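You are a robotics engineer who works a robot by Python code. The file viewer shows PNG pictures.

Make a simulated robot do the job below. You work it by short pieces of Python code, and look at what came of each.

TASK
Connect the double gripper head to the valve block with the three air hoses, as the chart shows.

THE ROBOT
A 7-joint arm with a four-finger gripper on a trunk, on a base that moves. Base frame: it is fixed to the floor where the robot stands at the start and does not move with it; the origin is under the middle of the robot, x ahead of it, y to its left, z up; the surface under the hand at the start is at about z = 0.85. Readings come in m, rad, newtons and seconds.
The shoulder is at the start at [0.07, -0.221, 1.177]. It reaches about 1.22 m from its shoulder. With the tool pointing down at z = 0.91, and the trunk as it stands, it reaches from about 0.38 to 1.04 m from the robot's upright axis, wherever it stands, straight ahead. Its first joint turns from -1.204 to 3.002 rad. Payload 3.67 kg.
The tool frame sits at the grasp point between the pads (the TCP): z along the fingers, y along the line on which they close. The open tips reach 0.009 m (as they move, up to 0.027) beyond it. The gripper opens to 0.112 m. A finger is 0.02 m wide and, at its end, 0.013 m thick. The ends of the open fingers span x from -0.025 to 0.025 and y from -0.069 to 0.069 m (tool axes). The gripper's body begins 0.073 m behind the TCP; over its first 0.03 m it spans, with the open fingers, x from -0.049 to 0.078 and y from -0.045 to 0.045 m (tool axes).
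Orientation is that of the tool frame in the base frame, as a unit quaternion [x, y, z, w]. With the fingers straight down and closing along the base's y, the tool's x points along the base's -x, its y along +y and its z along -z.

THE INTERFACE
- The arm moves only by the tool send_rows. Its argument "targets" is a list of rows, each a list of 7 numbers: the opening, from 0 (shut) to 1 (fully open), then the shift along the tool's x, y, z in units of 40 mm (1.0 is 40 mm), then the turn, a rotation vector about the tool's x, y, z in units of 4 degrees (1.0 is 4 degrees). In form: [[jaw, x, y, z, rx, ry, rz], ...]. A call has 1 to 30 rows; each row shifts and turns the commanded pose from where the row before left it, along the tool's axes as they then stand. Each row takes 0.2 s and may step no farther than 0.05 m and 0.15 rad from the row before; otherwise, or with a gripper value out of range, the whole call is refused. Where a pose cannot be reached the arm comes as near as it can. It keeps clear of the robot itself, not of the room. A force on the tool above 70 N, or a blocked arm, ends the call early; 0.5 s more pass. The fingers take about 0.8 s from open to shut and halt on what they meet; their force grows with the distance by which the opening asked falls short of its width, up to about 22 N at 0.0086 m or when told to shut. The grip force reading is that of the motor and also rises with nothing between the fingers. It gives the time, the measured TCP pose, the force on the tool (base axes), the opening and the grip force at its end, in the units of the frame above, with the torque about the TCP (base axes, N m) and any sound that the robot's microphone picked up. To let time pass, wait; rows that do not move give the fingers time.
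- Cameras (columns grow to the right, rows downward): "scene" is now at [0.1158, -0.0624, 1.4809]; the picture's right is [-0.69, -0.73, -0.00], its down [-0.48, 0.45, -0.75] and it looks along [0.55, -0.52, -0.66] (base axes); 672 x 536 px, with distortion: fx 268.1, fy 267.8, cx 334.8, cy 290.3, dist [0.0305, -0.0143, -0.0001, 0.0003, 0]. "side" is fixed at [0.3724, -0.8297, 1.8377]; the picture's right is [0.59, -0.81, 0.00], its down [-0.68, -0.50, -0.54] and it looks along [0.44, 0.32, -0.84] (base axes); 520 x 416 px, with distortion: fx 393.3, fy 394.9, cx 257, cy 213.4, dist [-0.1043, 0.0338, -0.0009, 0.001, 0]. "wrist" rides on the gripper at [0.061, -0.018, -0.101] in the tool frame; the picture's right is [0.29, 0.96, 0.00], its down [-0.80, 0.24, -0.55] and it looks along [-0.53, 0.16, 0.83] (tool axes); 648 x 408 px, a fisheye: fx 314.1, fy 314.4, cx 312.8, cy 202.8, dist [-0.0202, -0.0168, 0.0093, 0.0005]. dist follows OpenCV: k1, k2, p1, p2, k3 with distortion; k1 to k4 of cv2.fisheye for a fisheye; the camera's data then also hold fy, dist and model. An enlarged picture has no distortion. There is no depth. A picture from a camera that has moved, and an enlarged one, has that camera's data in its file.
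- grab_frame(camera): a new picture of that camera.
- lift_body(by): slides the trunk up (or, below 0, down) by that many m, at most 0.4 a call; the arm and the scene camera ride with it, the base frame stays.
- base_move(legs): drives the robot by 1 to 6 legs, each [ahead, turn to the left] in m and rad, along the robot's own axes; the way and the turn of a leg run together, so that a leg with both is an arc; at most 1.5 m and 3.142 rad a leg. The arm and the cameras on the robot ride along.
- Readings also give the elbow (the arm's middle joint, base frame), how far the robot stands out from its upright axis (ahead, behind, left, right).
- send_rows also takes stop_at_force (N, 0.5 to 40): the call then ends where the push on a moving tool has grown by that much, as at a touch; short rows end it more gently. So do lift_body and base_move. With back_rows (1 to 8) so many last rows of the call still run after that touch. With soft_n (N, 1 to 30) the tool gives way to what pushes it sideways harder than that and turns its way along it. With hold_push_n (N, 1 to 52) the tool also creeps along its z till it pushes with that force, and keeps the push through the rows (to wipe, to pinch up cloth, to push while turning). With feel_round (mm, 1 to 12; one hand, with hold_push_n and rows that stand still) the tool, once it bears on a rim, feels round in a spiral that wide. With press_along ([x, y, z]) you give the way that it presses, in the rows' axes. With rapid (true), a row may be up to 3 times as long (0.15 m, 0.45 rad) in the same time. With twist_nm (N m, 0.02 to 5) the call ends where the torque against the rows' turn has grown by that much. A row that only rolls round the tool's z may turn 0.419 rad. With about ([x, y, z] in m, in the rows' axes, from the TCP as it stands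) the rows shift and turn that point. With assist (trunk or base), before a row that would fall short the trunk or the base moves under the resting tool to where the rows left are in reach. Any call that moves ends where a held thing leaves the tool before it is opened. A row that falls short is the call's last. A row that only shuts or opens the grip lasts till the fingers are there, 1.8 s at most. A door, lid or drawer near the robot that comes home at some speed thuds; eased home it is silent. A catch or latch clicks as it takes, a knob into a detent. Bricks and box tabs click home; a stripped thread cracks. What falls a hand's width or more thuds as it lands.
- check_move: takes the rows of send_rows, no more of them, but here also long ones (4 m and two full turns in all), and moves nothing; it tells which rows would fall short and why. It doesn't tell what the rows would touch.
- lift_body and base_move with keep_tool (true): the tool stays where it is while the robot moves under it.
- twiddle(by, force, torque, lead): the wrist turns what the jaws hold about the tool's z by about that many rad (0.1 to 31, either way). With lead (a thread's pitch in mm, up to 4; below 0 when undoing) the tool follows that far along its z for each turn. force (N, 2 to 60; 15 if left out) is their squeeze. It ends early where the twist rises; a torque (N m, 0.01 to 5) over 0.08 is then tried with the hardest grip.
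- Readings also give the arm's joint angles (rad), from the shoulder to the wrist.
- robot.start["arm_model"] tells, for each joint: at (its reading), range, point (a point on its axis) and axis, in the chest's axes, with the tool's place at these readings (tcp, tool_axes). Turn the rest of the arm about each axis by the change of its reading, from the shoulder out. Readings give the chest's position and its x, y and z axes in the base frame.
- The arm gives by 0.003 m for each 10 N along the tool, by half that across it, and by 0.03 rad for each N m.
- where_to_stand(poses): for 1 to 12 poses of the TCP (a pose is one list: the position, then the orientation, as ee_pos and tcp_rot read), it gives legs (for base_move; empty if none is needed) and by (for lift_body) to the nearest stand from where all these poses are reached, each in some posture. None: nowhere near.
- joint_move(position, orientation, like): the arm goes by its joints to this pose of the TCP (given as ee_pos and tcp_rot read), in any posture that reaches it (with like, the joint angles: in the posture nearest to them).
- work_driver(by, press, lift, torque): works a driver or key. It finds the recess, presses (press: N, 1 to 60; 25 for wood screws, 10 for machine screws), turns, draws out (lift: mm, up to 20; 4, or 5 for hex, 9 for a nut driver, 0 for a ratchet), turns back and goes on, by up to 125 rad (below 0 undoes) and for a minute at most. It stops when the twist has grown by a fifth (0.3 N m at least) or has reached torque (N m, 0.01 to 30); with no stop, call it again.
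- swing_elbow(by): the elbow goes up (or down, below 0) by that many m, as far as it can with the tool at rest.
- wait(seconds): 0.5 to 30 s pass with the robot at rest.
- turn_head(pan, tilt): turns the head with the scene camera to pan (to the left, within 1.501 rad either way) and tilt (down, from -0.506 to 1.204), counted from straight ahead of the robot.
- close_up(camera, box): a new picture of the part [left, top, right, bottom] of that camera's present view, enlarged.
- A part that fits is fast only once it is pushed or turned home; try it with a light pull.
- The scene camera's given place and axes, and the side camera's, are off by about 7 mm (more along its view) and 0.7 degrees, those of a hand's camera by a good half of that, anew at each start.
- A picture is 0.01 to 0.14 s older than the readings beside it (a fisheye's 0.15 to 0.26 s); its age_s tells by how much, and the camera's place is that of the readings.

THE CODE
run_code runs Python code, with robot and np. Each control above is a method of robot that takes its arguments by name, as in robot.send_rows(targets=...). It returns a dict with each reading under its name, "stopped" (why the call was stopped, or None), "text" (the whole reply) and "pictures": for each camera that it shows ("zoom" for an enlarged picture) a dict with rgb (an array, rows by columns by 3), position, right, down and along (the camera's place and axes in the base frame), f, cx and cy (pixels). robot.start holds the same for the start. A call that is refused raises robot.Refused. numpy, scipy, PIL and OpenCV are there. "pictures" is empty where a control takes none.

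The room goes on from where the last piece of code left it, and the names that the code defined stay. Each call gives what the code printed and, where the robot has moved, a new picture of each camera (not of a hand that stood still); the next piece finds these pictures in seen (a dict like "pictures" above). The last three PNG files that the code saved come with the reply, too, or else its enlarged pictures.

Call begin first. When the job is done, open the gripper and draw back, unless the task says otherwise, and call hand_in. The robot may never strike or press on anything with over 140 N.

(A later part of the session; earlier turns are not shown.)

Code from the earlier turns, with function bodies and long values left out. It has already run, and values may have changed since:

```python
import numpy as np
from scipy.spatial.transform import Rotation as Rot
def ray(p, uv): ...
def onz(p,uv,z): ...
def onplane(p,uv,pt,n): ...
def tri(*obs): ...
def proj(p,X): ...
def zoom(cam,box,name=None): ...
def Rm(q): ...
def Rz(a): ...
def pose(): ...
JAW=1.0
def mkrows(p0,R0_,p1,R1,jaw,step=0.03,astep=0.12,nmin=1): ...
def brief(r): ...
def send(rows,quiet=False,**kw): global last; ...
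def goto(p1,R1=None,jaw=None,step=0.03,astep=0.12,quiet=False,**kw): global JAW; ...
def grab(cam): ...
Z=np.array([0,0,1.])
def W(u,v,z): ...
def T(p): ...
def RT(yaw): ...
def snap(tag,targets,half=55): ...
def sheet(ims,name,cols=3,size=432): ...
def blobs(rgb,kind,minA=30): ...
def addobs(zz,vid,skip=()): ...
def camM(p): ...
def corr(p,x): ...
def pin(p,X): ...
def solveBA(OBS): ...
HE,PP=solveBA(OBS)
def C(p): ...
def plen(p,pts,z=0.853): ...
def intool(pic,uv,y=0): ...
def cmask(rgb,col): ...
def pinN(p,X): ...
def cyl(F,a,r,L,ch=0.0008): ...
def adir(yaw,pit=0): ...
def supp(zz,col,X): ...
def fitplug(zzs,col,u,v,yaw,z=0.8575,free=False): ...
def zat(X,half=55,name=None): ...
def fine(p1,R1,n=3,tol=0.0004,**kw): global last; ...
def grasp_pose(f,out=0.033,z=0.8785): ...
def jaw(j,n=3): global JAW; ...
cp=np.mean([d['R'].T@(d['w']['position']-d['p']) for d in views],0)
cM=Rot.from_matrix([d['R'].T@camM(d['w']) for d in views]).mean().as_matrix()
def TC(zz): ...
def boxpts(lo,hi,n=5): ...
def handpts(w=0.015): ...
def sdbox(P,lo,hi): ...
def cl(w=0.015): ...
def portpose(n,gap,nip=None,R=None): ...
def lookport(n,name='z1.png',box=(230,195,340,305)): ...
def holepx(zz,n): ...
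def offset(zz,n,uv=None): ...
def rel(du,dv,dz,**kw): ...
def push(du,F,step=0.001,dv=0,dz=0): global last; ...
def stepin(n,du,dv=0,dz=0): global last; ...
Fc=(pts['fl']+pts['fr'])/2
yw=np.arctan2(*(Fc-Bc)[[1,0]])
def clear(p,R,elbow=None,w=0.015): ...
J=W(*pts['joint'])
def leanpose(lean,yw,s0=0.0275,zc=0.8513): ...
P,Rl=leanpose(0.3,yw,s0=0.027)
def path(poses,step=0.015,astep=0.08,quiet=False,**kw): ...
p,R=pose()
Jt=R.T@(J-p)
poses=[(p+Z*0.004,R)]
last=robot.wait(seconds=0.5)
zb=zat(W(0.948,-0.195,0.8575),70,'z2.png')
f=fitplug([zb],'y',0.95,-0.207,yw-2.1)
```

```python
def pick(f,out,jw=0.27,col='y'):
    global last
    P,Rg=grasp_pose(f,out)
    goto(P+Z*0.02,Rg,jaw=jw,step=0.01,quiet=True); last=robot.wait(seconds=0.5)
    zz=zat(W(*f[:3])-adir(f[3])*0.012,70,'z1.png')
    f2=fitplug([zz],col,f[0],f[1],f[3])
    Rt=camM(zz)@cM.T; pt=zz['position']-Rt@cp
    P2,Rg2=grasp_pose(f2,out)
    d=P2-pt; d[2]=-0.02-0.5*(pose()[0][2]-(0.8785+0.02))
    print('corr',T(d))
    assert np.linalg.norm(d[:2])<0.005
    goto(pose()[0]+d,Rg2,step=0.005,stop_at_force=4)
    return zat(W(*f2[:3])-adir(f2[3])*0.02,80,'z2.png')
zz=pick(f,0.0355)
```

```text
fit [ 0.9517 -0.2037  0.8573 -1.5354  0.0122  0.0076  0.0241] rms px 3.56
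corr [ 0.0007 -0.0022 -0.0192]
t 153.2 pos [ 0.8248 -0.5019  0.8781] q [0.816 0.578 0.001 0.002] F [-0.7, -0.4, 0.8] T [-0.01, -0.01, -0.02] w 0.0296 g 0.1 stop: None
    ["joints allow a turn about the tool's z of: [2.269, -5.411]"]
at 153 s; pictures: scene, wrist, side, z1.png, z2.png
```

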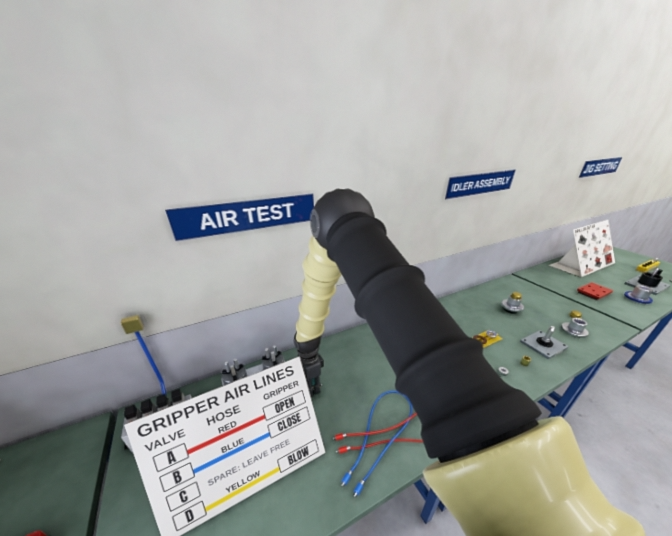

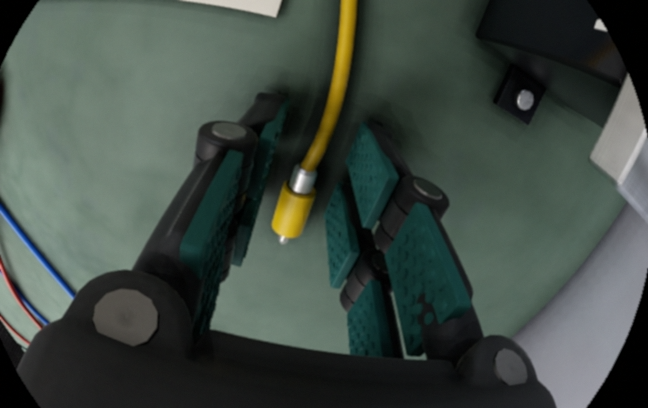

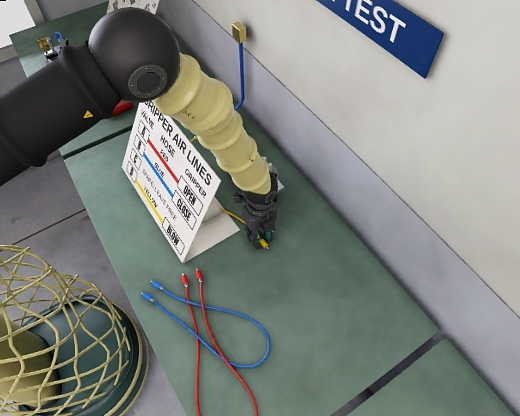

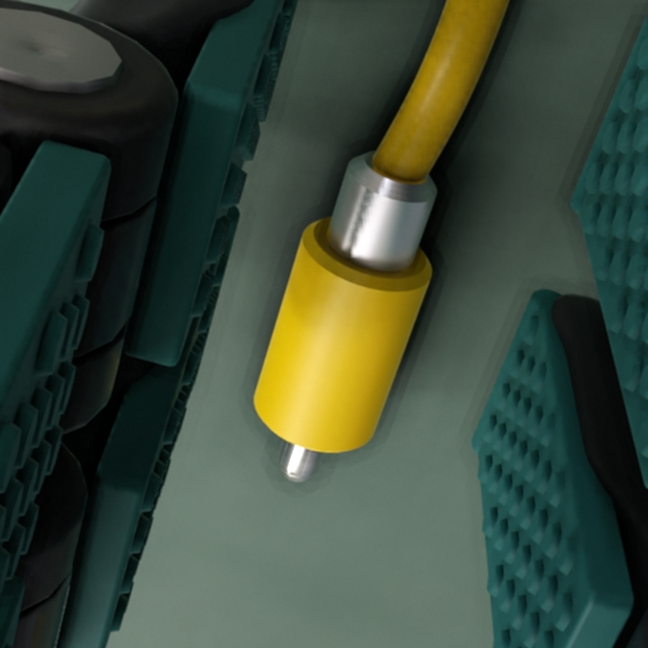

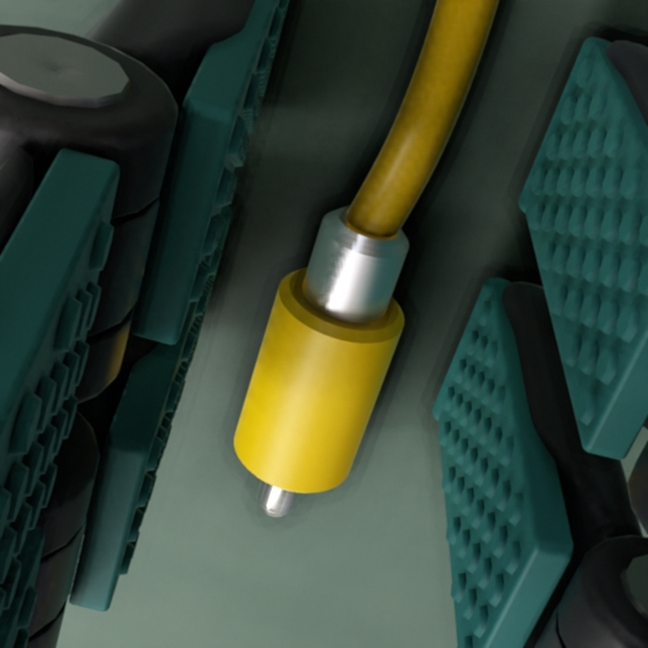

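```python
send([[JAW,0.0015/0.04,0,0,0,0,0]])
jaw(0.17,2); jaw(0.0,4)
zg=zoom('wrist',[235,150,355,270],'z1.png')
goto(pose()[0]+Z*0.043,step=0.01)
last=robot.wait(seconds=0.5); brief(last)
zg2=zoom('wrist',[235,150,355,270],'z2.png')
```

```text
t 153.8 pos [ 0.8246 -0.4993  0.8785] q [0.816 0.578 0.001 0.002] F [-0.2, -0.4, 0.2] T [0.02, -0.01, 0.0] w 0.0296 g 0.1 stop: None
    ["joints allow a turn about the tool's z of: [2.269, -5.411]"]
t 154.5 pos [ 0.8247 -0.4996  0.8787] q [0.816 0.578 0.001 0.002] F [0.0, -0.5, 1.0] T [-0.02, 0.0, -0.02] w 0.0189 g 0.1 stop: None
    ['mean force: [-0.15, 0.06, -0.06]', "joints allow a turn about the tool's z of: [2.269, -5.411]"]
t 155.7 pos [ 0.8241 -0.4993  0.8783] q [0.816 0.578 0.002 0.002] F [-0.1, 0.1, 0.0] T [0.03, 0.02, 0.01] w 0.0148 g 21.4 stop: None
    ['mean force: [0.0, 0.03, 0.03]', "joints allow a turn about the tool's z of: [2.269, -5.411]"]
t 157.1 pos [ 0.8245 -0.4994  0.9223] q [0.816 0.578 0.001 0.002] F [-0.2, -0.6, 0.0] T [-0.02, 0.02, -0.02] w 0.0148 g 21.9 stop: None
    ["joints allow a turn about the tool's z of: [2.269, -5.411]"]
t 157.6 pos [ 0.8248 -0.4996  0.9221] q [0.816 0.578 0.002 0.002] F [-0.4, -0.2, -0.5] T [0.01, 0.01, 0.01] w 0.0148 g 21.4 stop: None
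    ['mean force: [0.01, 0.46, 0.03]']
at 158 s; pictures: scene, wrist, side, z1.png, z2.png
```

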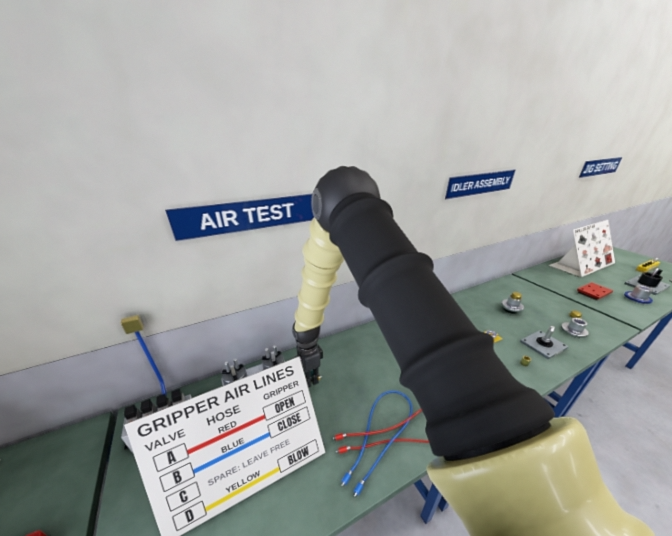

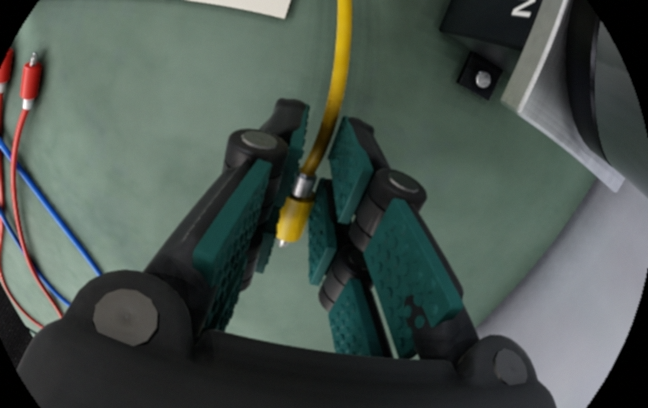

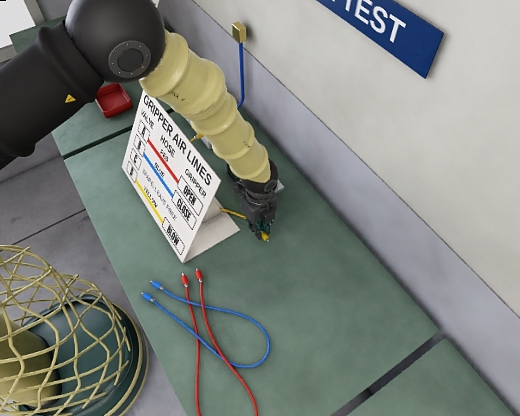

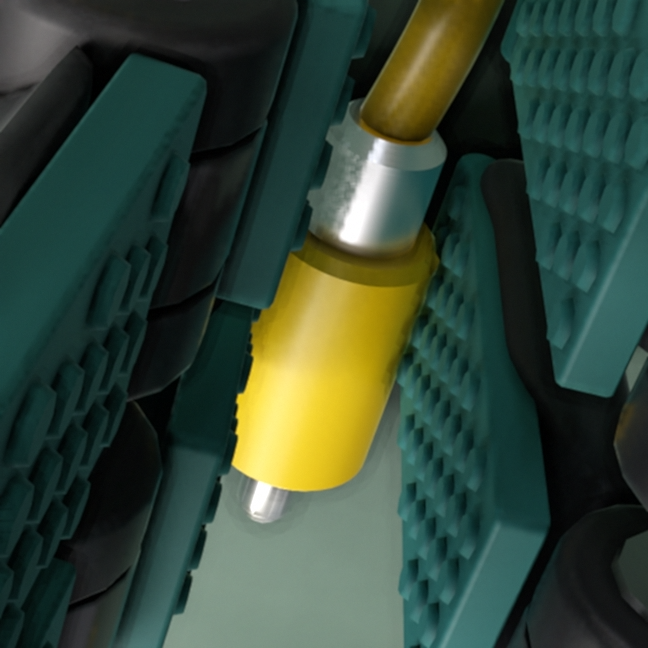

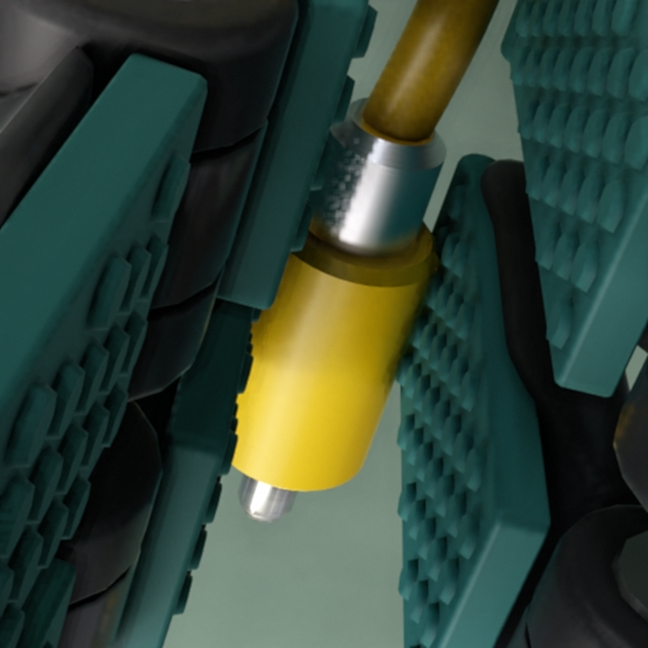

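```python
NIP=onz(TC(zg2),(266,495),0.021); print(NIP)
goto(W(0.9425,-0.165,0.921),RT(0),astep=0.08,stop_at_force=5); cl()
if not last['stopped']:
    goto(W(0.9425,-0.06,0.921),RT(0),step=0.01,stop_at_force=4); cl()
last=robot.wait(seconds=0.5); brief(last)
zoom('side',[190,130,290,250],'z2.png')
```

```text
[-0.0427  0.0009  0.021 ]
t 162.0 pos [ 0.8185 -0.4934  0.9202] q [0.182 0.983 0.001 0.   ] F [0.0, 0.0, -0.3] T [0.01, -0.01, -0.01] w 0.0148 g 21.9 stop: None
    ["joints allow a turn about the tool's z of: [3.84, -3.84]"]
at [ 0.9414 -0.165   0.9202] clear [(28, 'knuck', 'plate'), (34, 'ball', 'chart'), (37, 'fl', 'chart'), (38, 'forearm', 'chart')] elbow [ 0.7203 -0.2808  1.5498]
t 166.7 pos [ 0.8579 -0.3959  0.9207] q [ 0.183  0.983  0.001 -0.001] F [-0.3, 0.3, -0.6] T [0.01, -0.05, -0.04] w 0.0148 g 21.5 stop: None
    ["joints allow a turn about the tool's z of: [3.491, -4.014]"]
at [ 0.9429 -0.0598  0.9207] clear [(9, 'box', 'baseR'), (13, 'cam', 'chart'), (14, 'box', 'chuckR'), (18, 'box', 'jawR')] elbow [ 0.7356 -0.2019  1.5539]
t 167.2 pos [ 0.8578 -0.3961  0.9206] q [ 0.183  0.983  0.001 -0.001] F [-0.1, 0.1, 0.6] T [0.01, -0.02, -0.02] w 0.0148 g 22.1 stop: None
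    ['mean force: [0.05, 0.23, -0.3]']
at 167 s; pictures: scene, wrist, side, z2.png
```

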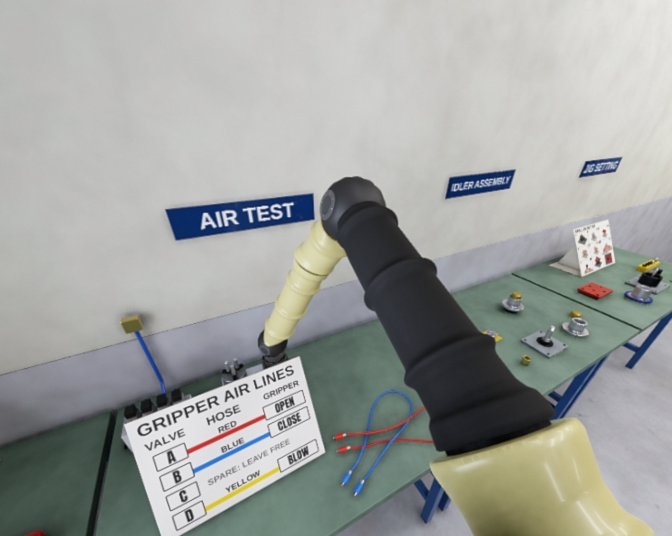

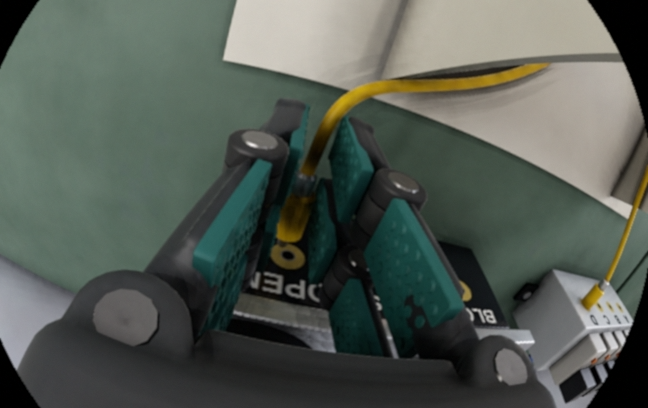

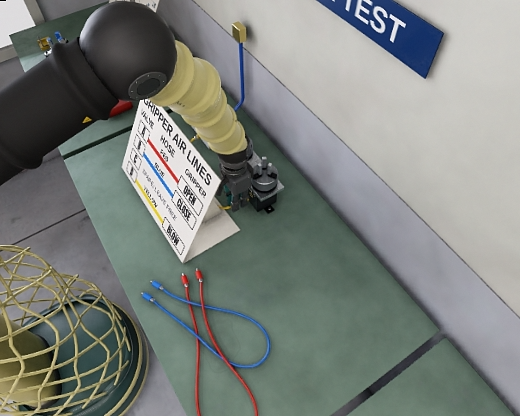

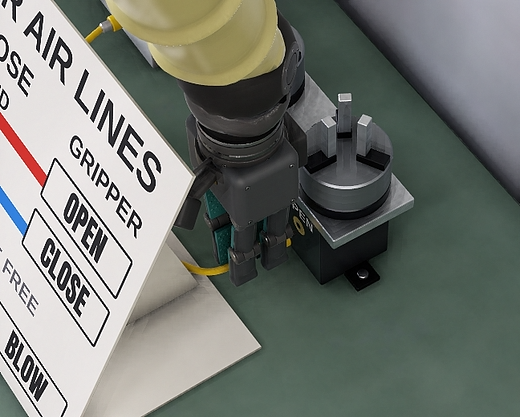

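```python
P,Rp=portpose('BLOW',0.005)
print(T(P))
goto(P,Rp,step=0.01,stop_at_force=4); cl()
last=robot.wait(seconds=0.5); brief(last)
zB=lookport('BLOW')
zoom('side',[200,125,280,205],'z2.png')
```

```text
[0.9428 0.0547 0.921 ]
t 172.1 pos [ 0.8988 -0.289   0.9205] q [ 0.183  0.983  0.    -0.001] F [-0.2, 1.0, -0.6] T [-0.01, -0.02, -0.02] w 0.0148 g 22.0 stop: None
    ["joints allow a turn about the tool's z of: [3.142, -4.014]"]
at [0.9425 0.0546 0.9205] clear [(9, 'box', 'baseL'), (14, 'box', 'chuckL'), (16, 'cam', 'chart'), (18, 'box', 'jawL')] elbow [ 0.7471 -0.1154  1.5484]
t 172.6 pos [ 0.8988 -0.2893  0.9207] q [ 0.183  0.983  0.001 -0.001] F [-0.1, -0.2, 0.2] T [0.0, 0.01, 0.0] w 0.0148 g 21.4 stop: None
    ['mean force: [-0.12, 0.09, 0.08]']
pred port px [304.8132 311.8871] nip px [324.5624 268.1064]
at 173 s; pictures: scene, wrist, side, z1.png, z2.png
```

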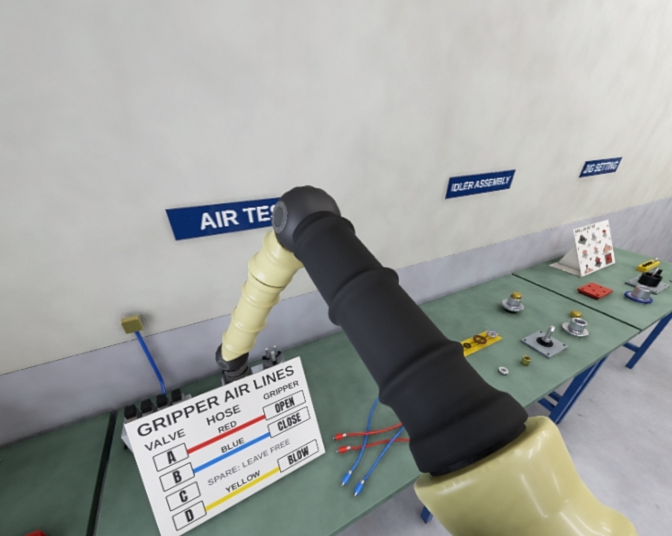

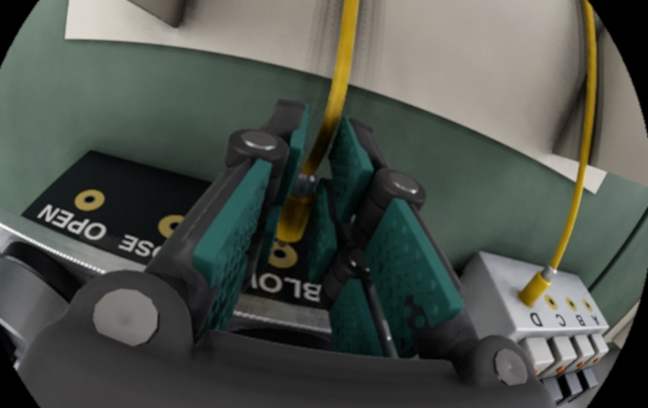

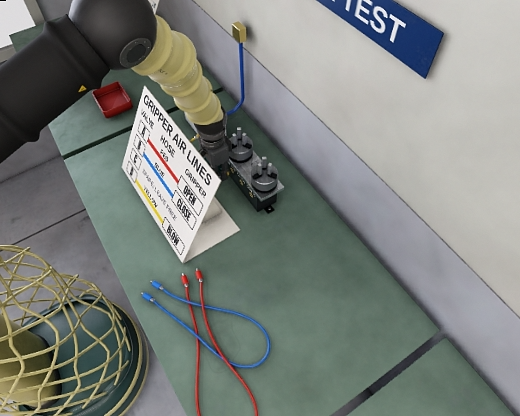

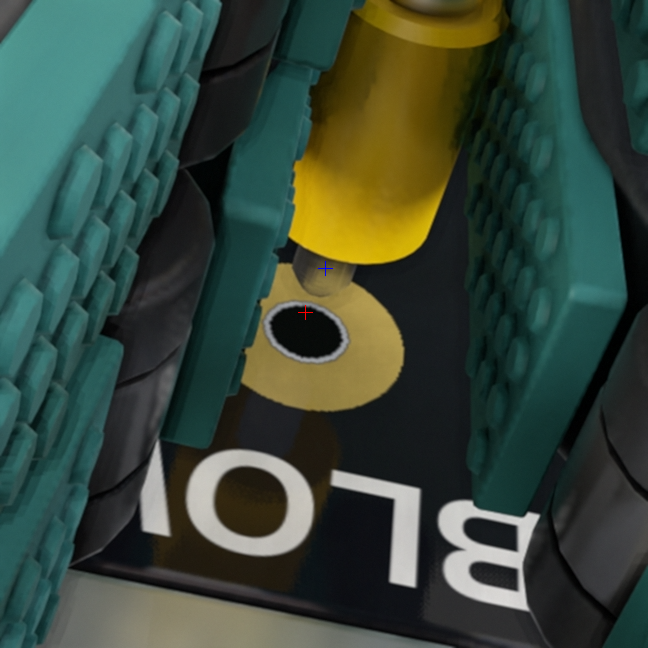

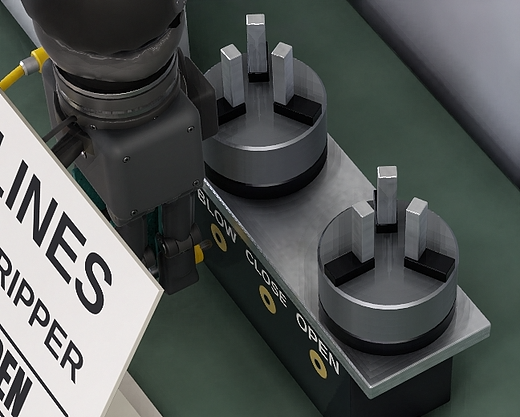

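```python
def off2(zz,n,uv=None):
    uv=holepx(zz,n) if uv is None else uv
    p,R=pose(); Xr=R.T@(PP[n]-p)       # port in tool frame by readings
    o,d=ray(TC(zz),uv); X=o+d*((Xr-o)@d)  # nearest point on the seen ray
    dd=T(R@(X-NIP)); print('by readings',T(R@(Xr-NIP)),'with picture',dd); return dd
def mv(du,dv,dz,n=1,**kw):
    p,R=pose(); d=R.T@W(du,dv,dz)/0.04/n
    return send([[JAW,*map(float,d),0,0,0]]*n+[[JAW,0,0,0,0,0,0]]*2,quiet=True,**kw)
d=off2(zB,'BLOW',(306,331))
mv(d[0]-0.0047,d[1],d[2],2,stop_at_force=4)
last=robot.wait(seconds=0.5); brief(last)
zB=lookport('BLOW')
zoom('side',[200,125,280,205],'z2.png')
```

```text
by readings [0.0079 0.0003 0.0004] with picture [0.0077 0.0002 0.0001]
t 174.1 pos [ 0.9018 -0.2902  0.9214] q [ 0.183  0.983  0.001 -0.001] F [-0.1, 1.4, 0.5] T [-0.02, 0.01, 0.02] w 0.0148 g 22.0 stop: None
    ['mean force: [0.19, -0.03, -0.38]']
pred port px [310.9375 297.7475] nip px [324.5624 268.1064]
at 174 s; pictures: scene, wrist, side, z1.png, z2.png
```

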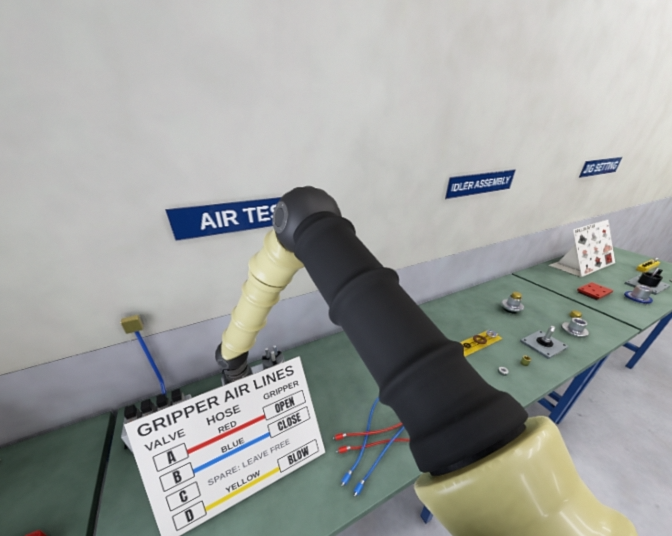

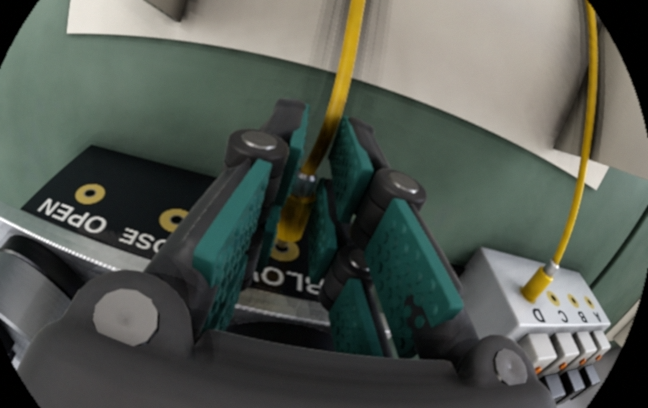

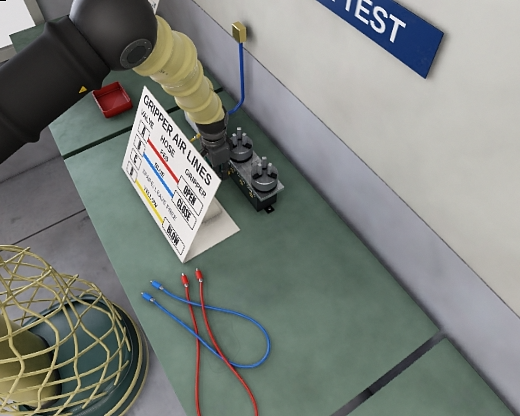

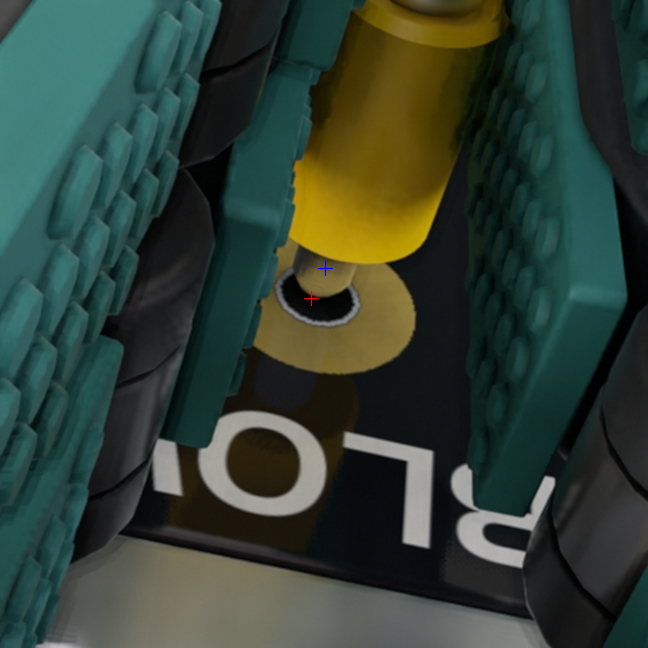

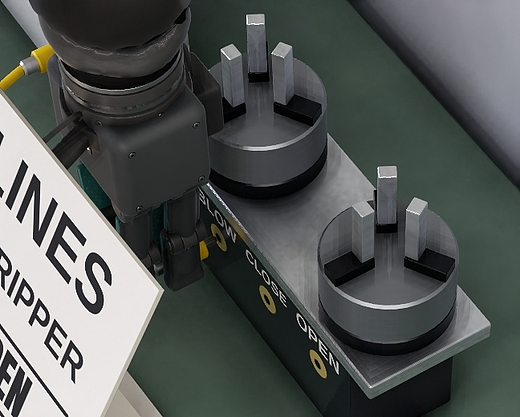

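```python
def insert(n,nmax=16,du=0.0015,Fmax=21):
    for i in range(nmax):
        F,ex=stepin(n,du)
        if any('snap' in e for e in ex): return True
        if abs(F[0])>Fmax or np.hypot(F[1],F[2])>6 or ex: return False
    return False
print(off2(zB,'BLOW',(317,297)))
ok=insert('BLOW'); print(ok)
zB=lookport('BLOW'); zoom('side',[200,125,280,205],'z2.png')
```

```text
by readings [ 0.0048  0.     -0.0003] with picture [ 0.0042  0.0003 -0.0008]
[ 0.0042  0.0003 -0.0008]
TCP [0.9481 0.0564 0.9214] tip [0.0004 0.0016 0.0007] F [-0.2 -0.5 -0.4] M [-0.02 -0.02  0.01] w 0.0148 []
TCP [0.9491 0.0552 0.9207] tip [0.0014 0.0003 0.    ] F [-1.4 -1.   0.5] M [-0.02  0.06 -0.06] w 0.0148 []
TCP [0.9497 0.0564 0.9207] tip [ 0.002   0.0015 -0.0001] F [-3.  -1.4  0.8] M [-0.03  0.02 -0.05] w 0.0148 []
TCP [0.9506 0.0558 0.9204] tip [ 0.0029  0.0008 -0.0004] F [-4.5 -1.9  1.3] M [-0.07  0.06 -0.06] w 0.0148 []
TCP [0.9505 0.0546 0.9213] tip [ 0.0027 -0.0006  0.0004] F [-6.3 -2.3  1.5] M [-0.03  0.05 -0.09] w 0.0148 []
TCP [0.9517 0.0544 0.9209] tip [ 0.0039 -0.0007 -0.0002] F [-9.2 -0.5  1.5] M [-0.02  0.13 -0.04] w 0.0148 []
TCP [0.9522 0.0543 0.9209] tip [ 0.0044 -0.0006 -0.0002] F [-11.6   0.4   2. ] M [-0.01  0.18  0.03] w 0.0148 []
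TCP [0.9533 0.0549 0.9218] tip [ 0.0054 -0.0002  0.0007] F [-13.3  -1.    1.6] M [-0.02  0.22  0.02] w 0.0148 []
TCP [0.9561 0.0551 0.9212] tip [ 0.0082 -0.0001  0.    ] F [-12.9  -2.2   1.4] M [-0.04  0.24 -0.08] w 0.0148 []
TCP [0.9567 0.0547 0.9222] tip [ 0.0088 -0.0004  0.0011] F [-12.   -1.6   1.7] M [-0.06  0.18 -0.06] w 0.0148 ['heard: snap']
True
pred port px [346.4217 196.3025] nip px [324.5624 268.1064]
at 183 s; pictures: scene, wrist, side, z1.png, z2.png
```

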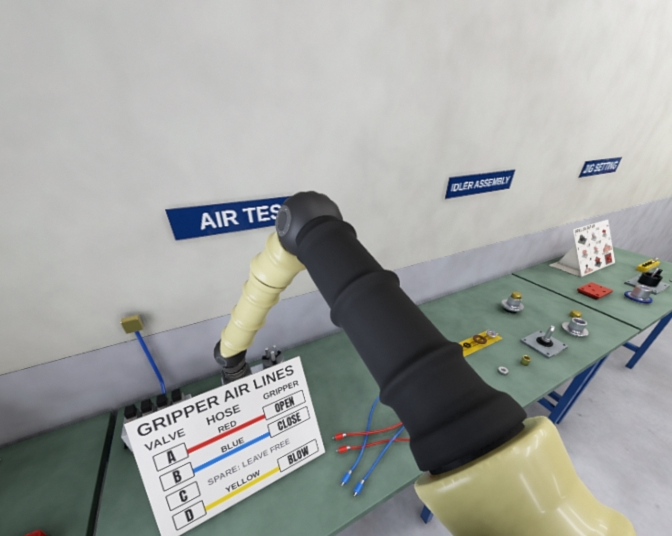

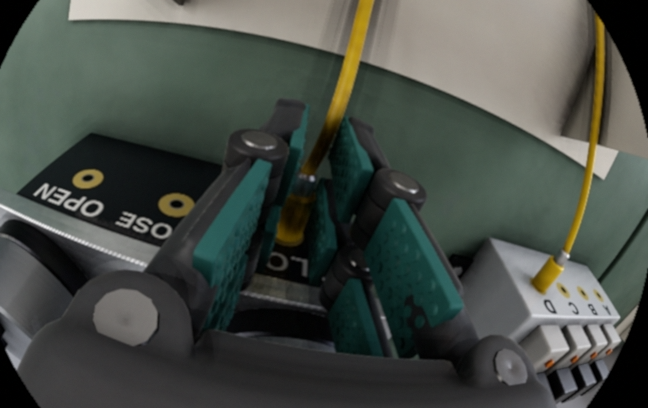

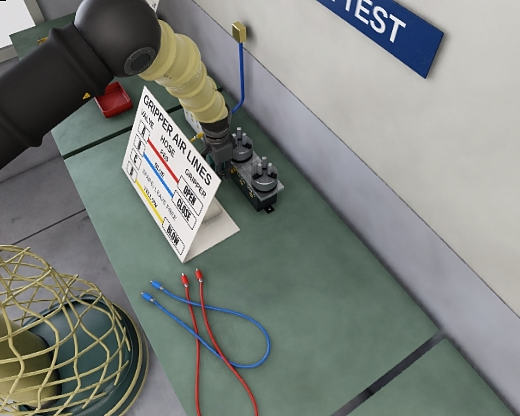

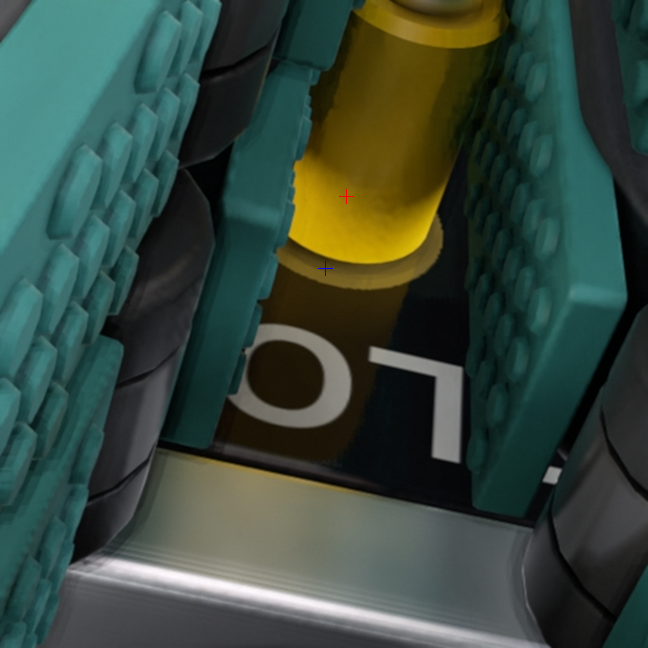

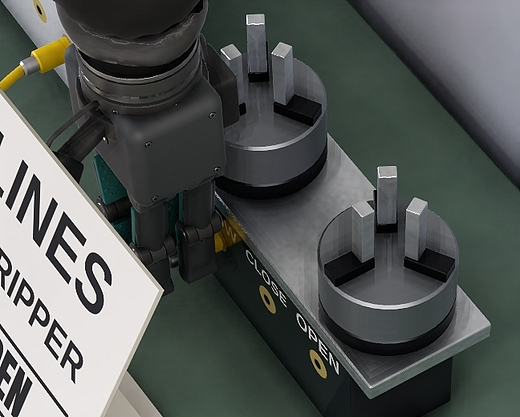

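```python
def seat(n):
    for i in range(3):
        F,ex=stepin(n,0.001)
        if abs(F[0])>16: break
    for i in range(10):
        F,ex=stepin(n,-0.0025 if F[0]<-5 else -0.0012)
        if F[0]>4.5: break
    zz=lookport(n)
    stepin(n,0.002)
    return zz
seat('BLOW')
jaw(0.23,4)
for u,v,z in [(0.955,0.055,0.956),(0.953,0.0,0.956),(0.953,-0.06,0.956),(0.953,-0.1,0.956)]: print(clear(W(u,v,z),RT(0),None,0.026))
goto(W(0.954,0.055,0.956),step=0.01,stop_at_force=4); cl(0.026)
zoom('wrist',[200,60,420,280],'z2.png')
if not last['stopped']:
    goto(W(0.953,-0.19,0.956),step=0.015,stop_at_force=4); cl(0.026)
```

```text
TCP [0.9571 0.0556 0.9209] tip [ 0.0092  0.0006 -0.0003] F [-13.2  -1.2   1.4] M [-0.02  0.23 -0.06] w 0.0148 []
TCP [0.9571 0.0556 0.9209] tip [ 0.0091  0.0006 -0.0004] F [-14.8  -1.6   1.4] M [-0.03  0.25 -0.02] w 0.0148 []
TCP [0.9571 0.0557 0.9208] tip [ 0.0092  0.0004 -0.0005] F [-18.1  -2.7   3.6] M [-0.07  0.24 -0.06] w 0.0148 []
TCP [0.9571 0.0555 0.9206] tip [ 0.0093  0.0006 -0.0004] F [-12.   -1.3   3.2] M [-0.03  0.17 -0.02] w 0.0148 []
TCP [0.957  0.0554 0.9204] tip [ 0.0093  0.0005 -0.0005] F [-5.  -0.5  2. ] M [-0.01  0.06  0.06] w 0.0148 []
TCP [0.957  0.0555 0.9204] tip [ 0.0092  0.0006 -0.0005] F [-2.8 -1.1  0.2] M [-0.    0.09  0.02] w 0.0148 []
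TCP [0.9587 0.0558 0.9207] tip [ 0.011   0.0008 -0.    ] F [ 2.  -1.3  0.5] M [-0.01 -0.    0.03] w 0.0148 []
TCP [0.9586 0.0559 0.9206] tip [ 0.0109  0.0008 -0.0001] F [ 4.4 -1.9  0.7] M [-0.02 -0.07 -0.02] w 0.0148 []
TCP [0.9586 0.0559 0.9205] tip [0.011  0.0009 0.    ] F [ 7.9 -1.5 -0. ] M [-0.03 -0.13 -0.05] w 0.0148 []
pred port px [348.4406 211.5088] nip px [324.5624 268.1064]
TCP [0.9585 0.056  0.9205] tip [ 0.0109  0.0009 -0.0001] F [ 4.8 -2.2  0.8] M [-0.08 -0.14 -0.08] w 0.0148 []
t 193.7 pos [ 0.914  -0.2933  0.9208] q [ 0.187  0.982 -0.003  0.004] F [-0.2, 0.9, 1.2] T [0.01, 0.03, 0.0] w 0.0257 g 0.0 stop: None
    ['mean force: [0.26, -0.52, -0.11]', "joints allow a turn about the tool's z of: [3.142, -4.014]"]
[(6, 'box', 'jawL'), (9, 'cam', 'chart'), (12, 'fing', 'plate'), (13, 'fing', 'head')]
[(5, 'cam', 'chart'), (14, 'fing', 'plate'), (15, 'fing', 'head'), (20, 'knuck', 'chuckR')]
[(4, 'cam', 'chart'), (8, 'box', 'jawR'), (14, 'fing', 'plate'), (14, 'knuck', 'chuckR')]
[(4, 'cam', 'chart'), (14, 'box', 'jawR'), (14, 'fing', 'plate'), (14, 'knuck', 'chuckR')]
t 195.6 pos [ 0.9075 -0.2932  0.9547] q [ 0.185  0.983 -0.001  0.   ] F [-0.3, 0.1, -0.3] T [0.05, 0.05, -0.01] w 0.0257 g 0.1 stop: None
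    ["joints allow a turn about the tool's z of: [2.793, -4.014]"]
at [0.9522 0.0539 0.9547] clear [(7, 'cam', 'chart'), (9, 'box', 'jawL'), (15, 'fing', 'plate'), (15, 'knuck', 'chuckL')] elbow [ 0.7375 -0.1274  1.5669]
t 205.7 pos [ 0.8204 -0.5198  0.9559] q [ 0.185  0.983 -0.001  0.   ] F [0.4, -0.1, 0.4] T [-0.01, -0.01, 0.05] w 0.0257 g 0.2 stop: None
    ["joints allow a turn about the tool's z of: [3.84, -3.84]"]
at [ 0.9527 -0.1889  0.9559] clear [(46, 'knuck', 'plate'), (52, 'body', 'chart'), (55, 'fing', 'plate'), (60, 'fl', 'chart')] elbow [ 0.702  -0.3052  1.5729]
at 206 s; pictures: scene, wrist, side, z1.png, z2.png
```

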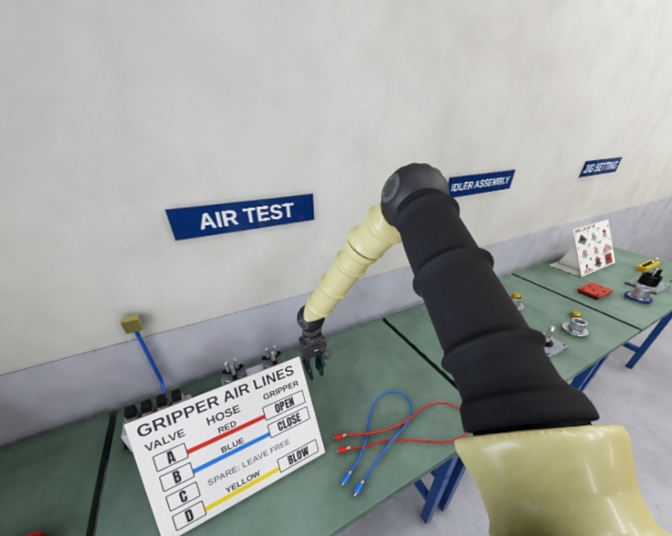

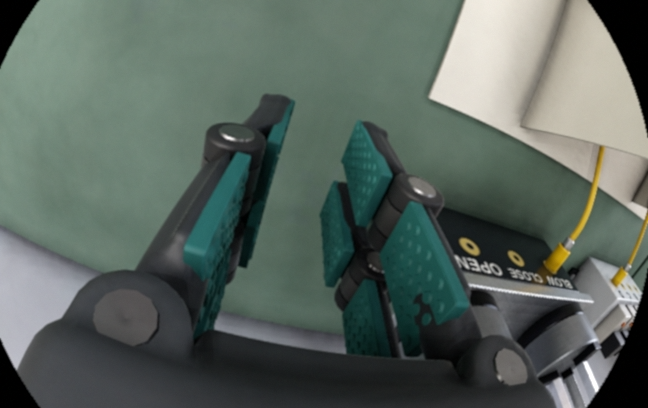

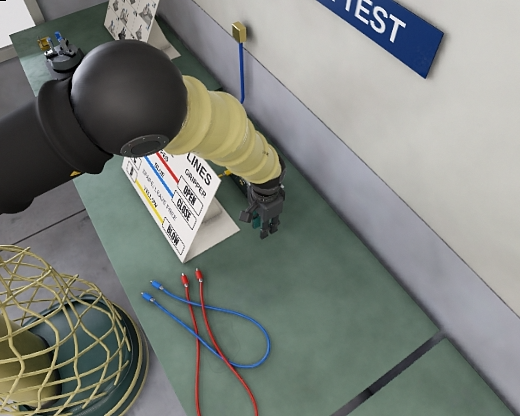

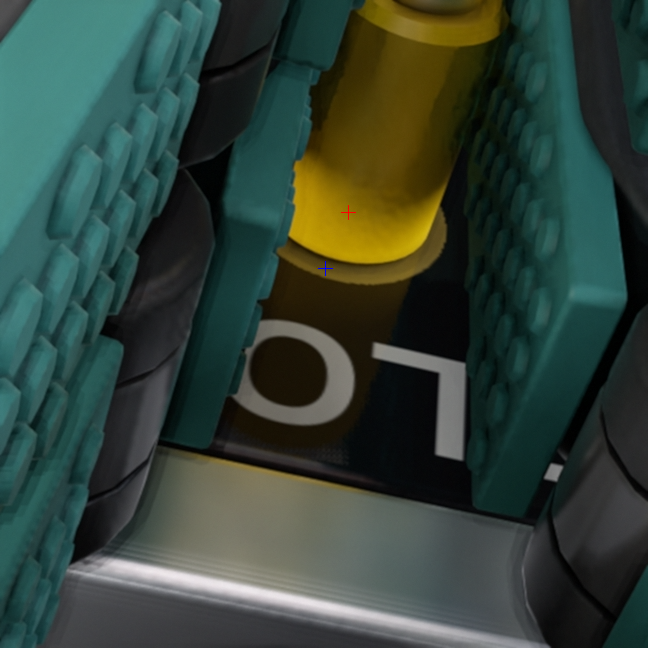

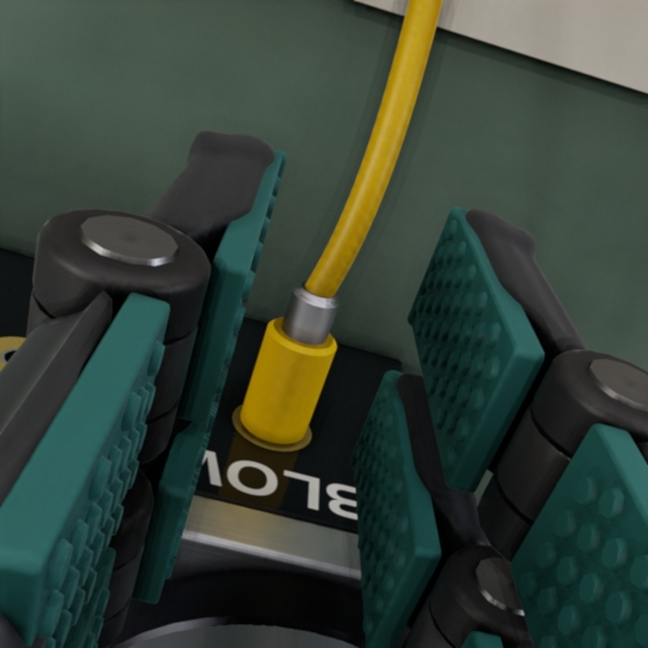

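```python
goto(W(0.90,-0.26,1.05),RT(0.6),jaw=0.8)
goto(W(0.72,-0.30,1.06),RT(1.5)); cl(0.09)
last=robot.wait(seconds=0.5)
wA=grab('wrist')
zA=zat(W(0.70,-0.2,0.857),90,'z1.png')
zS=zoom('side',[120,255,290,416],'z2.png')
print(last['joint angles'])
```

```text
t 207.4 pos [ 0.7467 -0.5673  1.0506] q [-0.114  0.994 -0.003  0.001] F [0.1, -0.3, -0.2] T [0.02, 0.02, -0.01] w 0.0898 g 0.1 stop: None
    ["joints allow a turn about the tool's z of: [4.538, -3.142]"]
t 209.5 pos [ 0.5633 -0.5387  1.0617] q [-0.54   0.842  0.     0.   ] F [0.2, 0.6, -0.2] T [-0.02, -0.02, 0.0] w 0.0898 g 0.0 stop: None
    ["joints allow a turn about the tool's z of: [5.934, -2.269]"]
at [ 0.7197 -0.2993  1.0617] clear [(168, 'fing', 'chart'), (170, 'knuck', 'chart'), (189, 'box', 'chart'), (190, 'body', 'chart')] elbow [ 0.4837 -0.5072  1.6483]
[2.525, 0.812, 0.07, 2.236, -1.396, -0.7, -0.658]
at 210 s; pictures: scene, wrist, side, z1.png, z2.png
```

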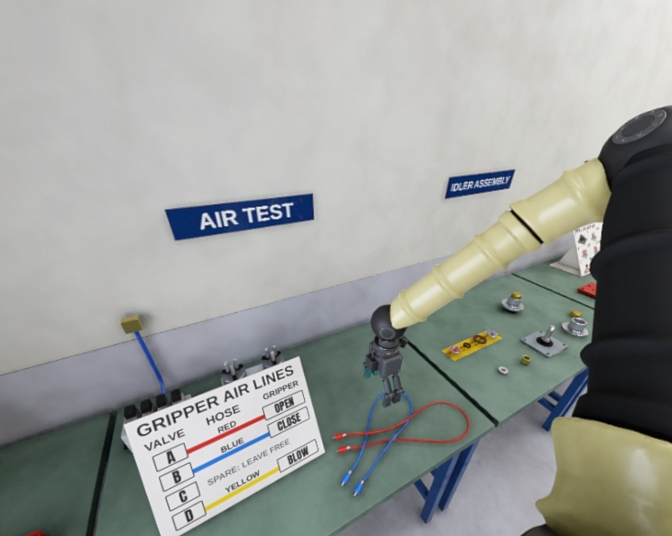

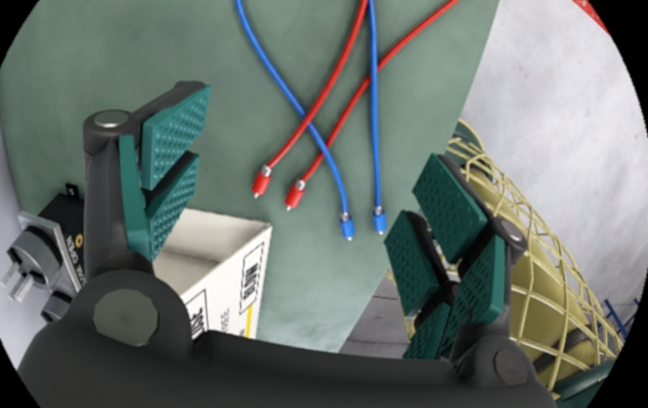

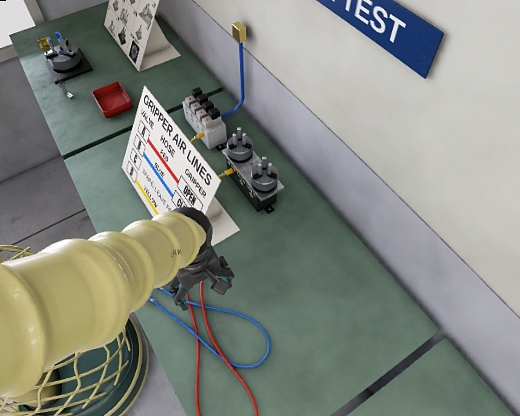

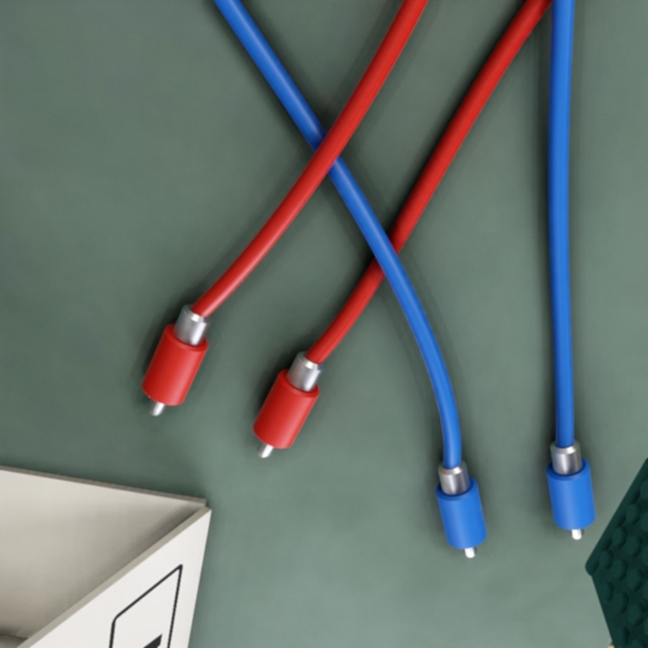

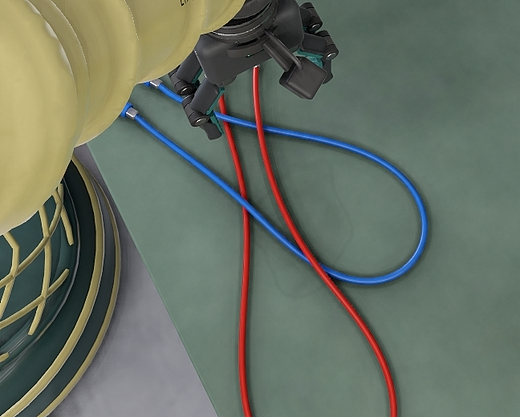

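```python
c=C(zA)
def guess(c,front,back):
    F=T(onz(c,front,0.8575));B=T(onz(c,back,0.8575)); return F[0],F[1],np.arctan2(*(F-B)[[1,0]])
fr1=fitplug([zA],'r',*guess(c,(162,395),(187,335))); fr2=fitplug([zA],'r',*guess(c,(272,440),(298,382)))
fb1=fitplug([zA],'b',*guess(c,(466,540),(457,485))); fb2=fitplug([zA],'b',*guess(c,(573,522),(568,468)))
P,Rg=grasp_pose(fr1,0.034); print(T(P),clear(P,Rg,None,0.03))
goto(P+Z*0.06,Rg,jaw=0.26)
zz=pick(fr1,0.034,jw=0.26,col='r')
```

```text
fit [ 0.7496 -0.1665  0.8575  1.3699  0.0005  0.0076  0.0241] rms px 0.89
fit [ 0.7104 -0.1581  0.8575  1.3589 -0.002   0.0076  0.0241] rms px 1.23
fit [ 0.6309 -0.1303  0.8575  2.0114 -0.0078  0.0076  0.0241] rms px 1.51
fit [ 0.5951 -0.1479  0.8575  2.0198 -0.0063  0.0076  0.0241] rms px 1.52
[ 0.7428 -0.1999  0.8785] [(42, 'box', 'chart'), (53, 'fing', 'chart'), (55, 'knuck', 'chart'), (61, 'body', 'chart')]
t 211.6 pos [ 0.6214 -0.4558  0.9403] q [-0.479  0.878  0.002  0.   ] F [0.0, 0.1, -0.4] T [-0.01, 0.0, 0.0] w 0.0284 g 0.0 stop: None
    ["joints allow a turn about the tool's z of: [3.142, -2.793]"]
fit [ 0.7471 -0.1676  0.8577  1.3618  0.0164  0.0076  0.0241] rms px 1.56
corr [-0.0003 -0.0021 -0.0198]
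t 214.8 pos [ 0.6189 -0.4555  0.878 ] q [-0.479  0.878 -0.002 -0.001] F [-0.9, 0.3, 0.9] T [0.02, 0.04, 0.01] w 0.0284 g 0.0 stop: None
    ["joints allow a turn about the tool's z of: [3.142, -4.363]"]
at 215 s; pictures: scene, wrist, side, z1.png, z2.png
```

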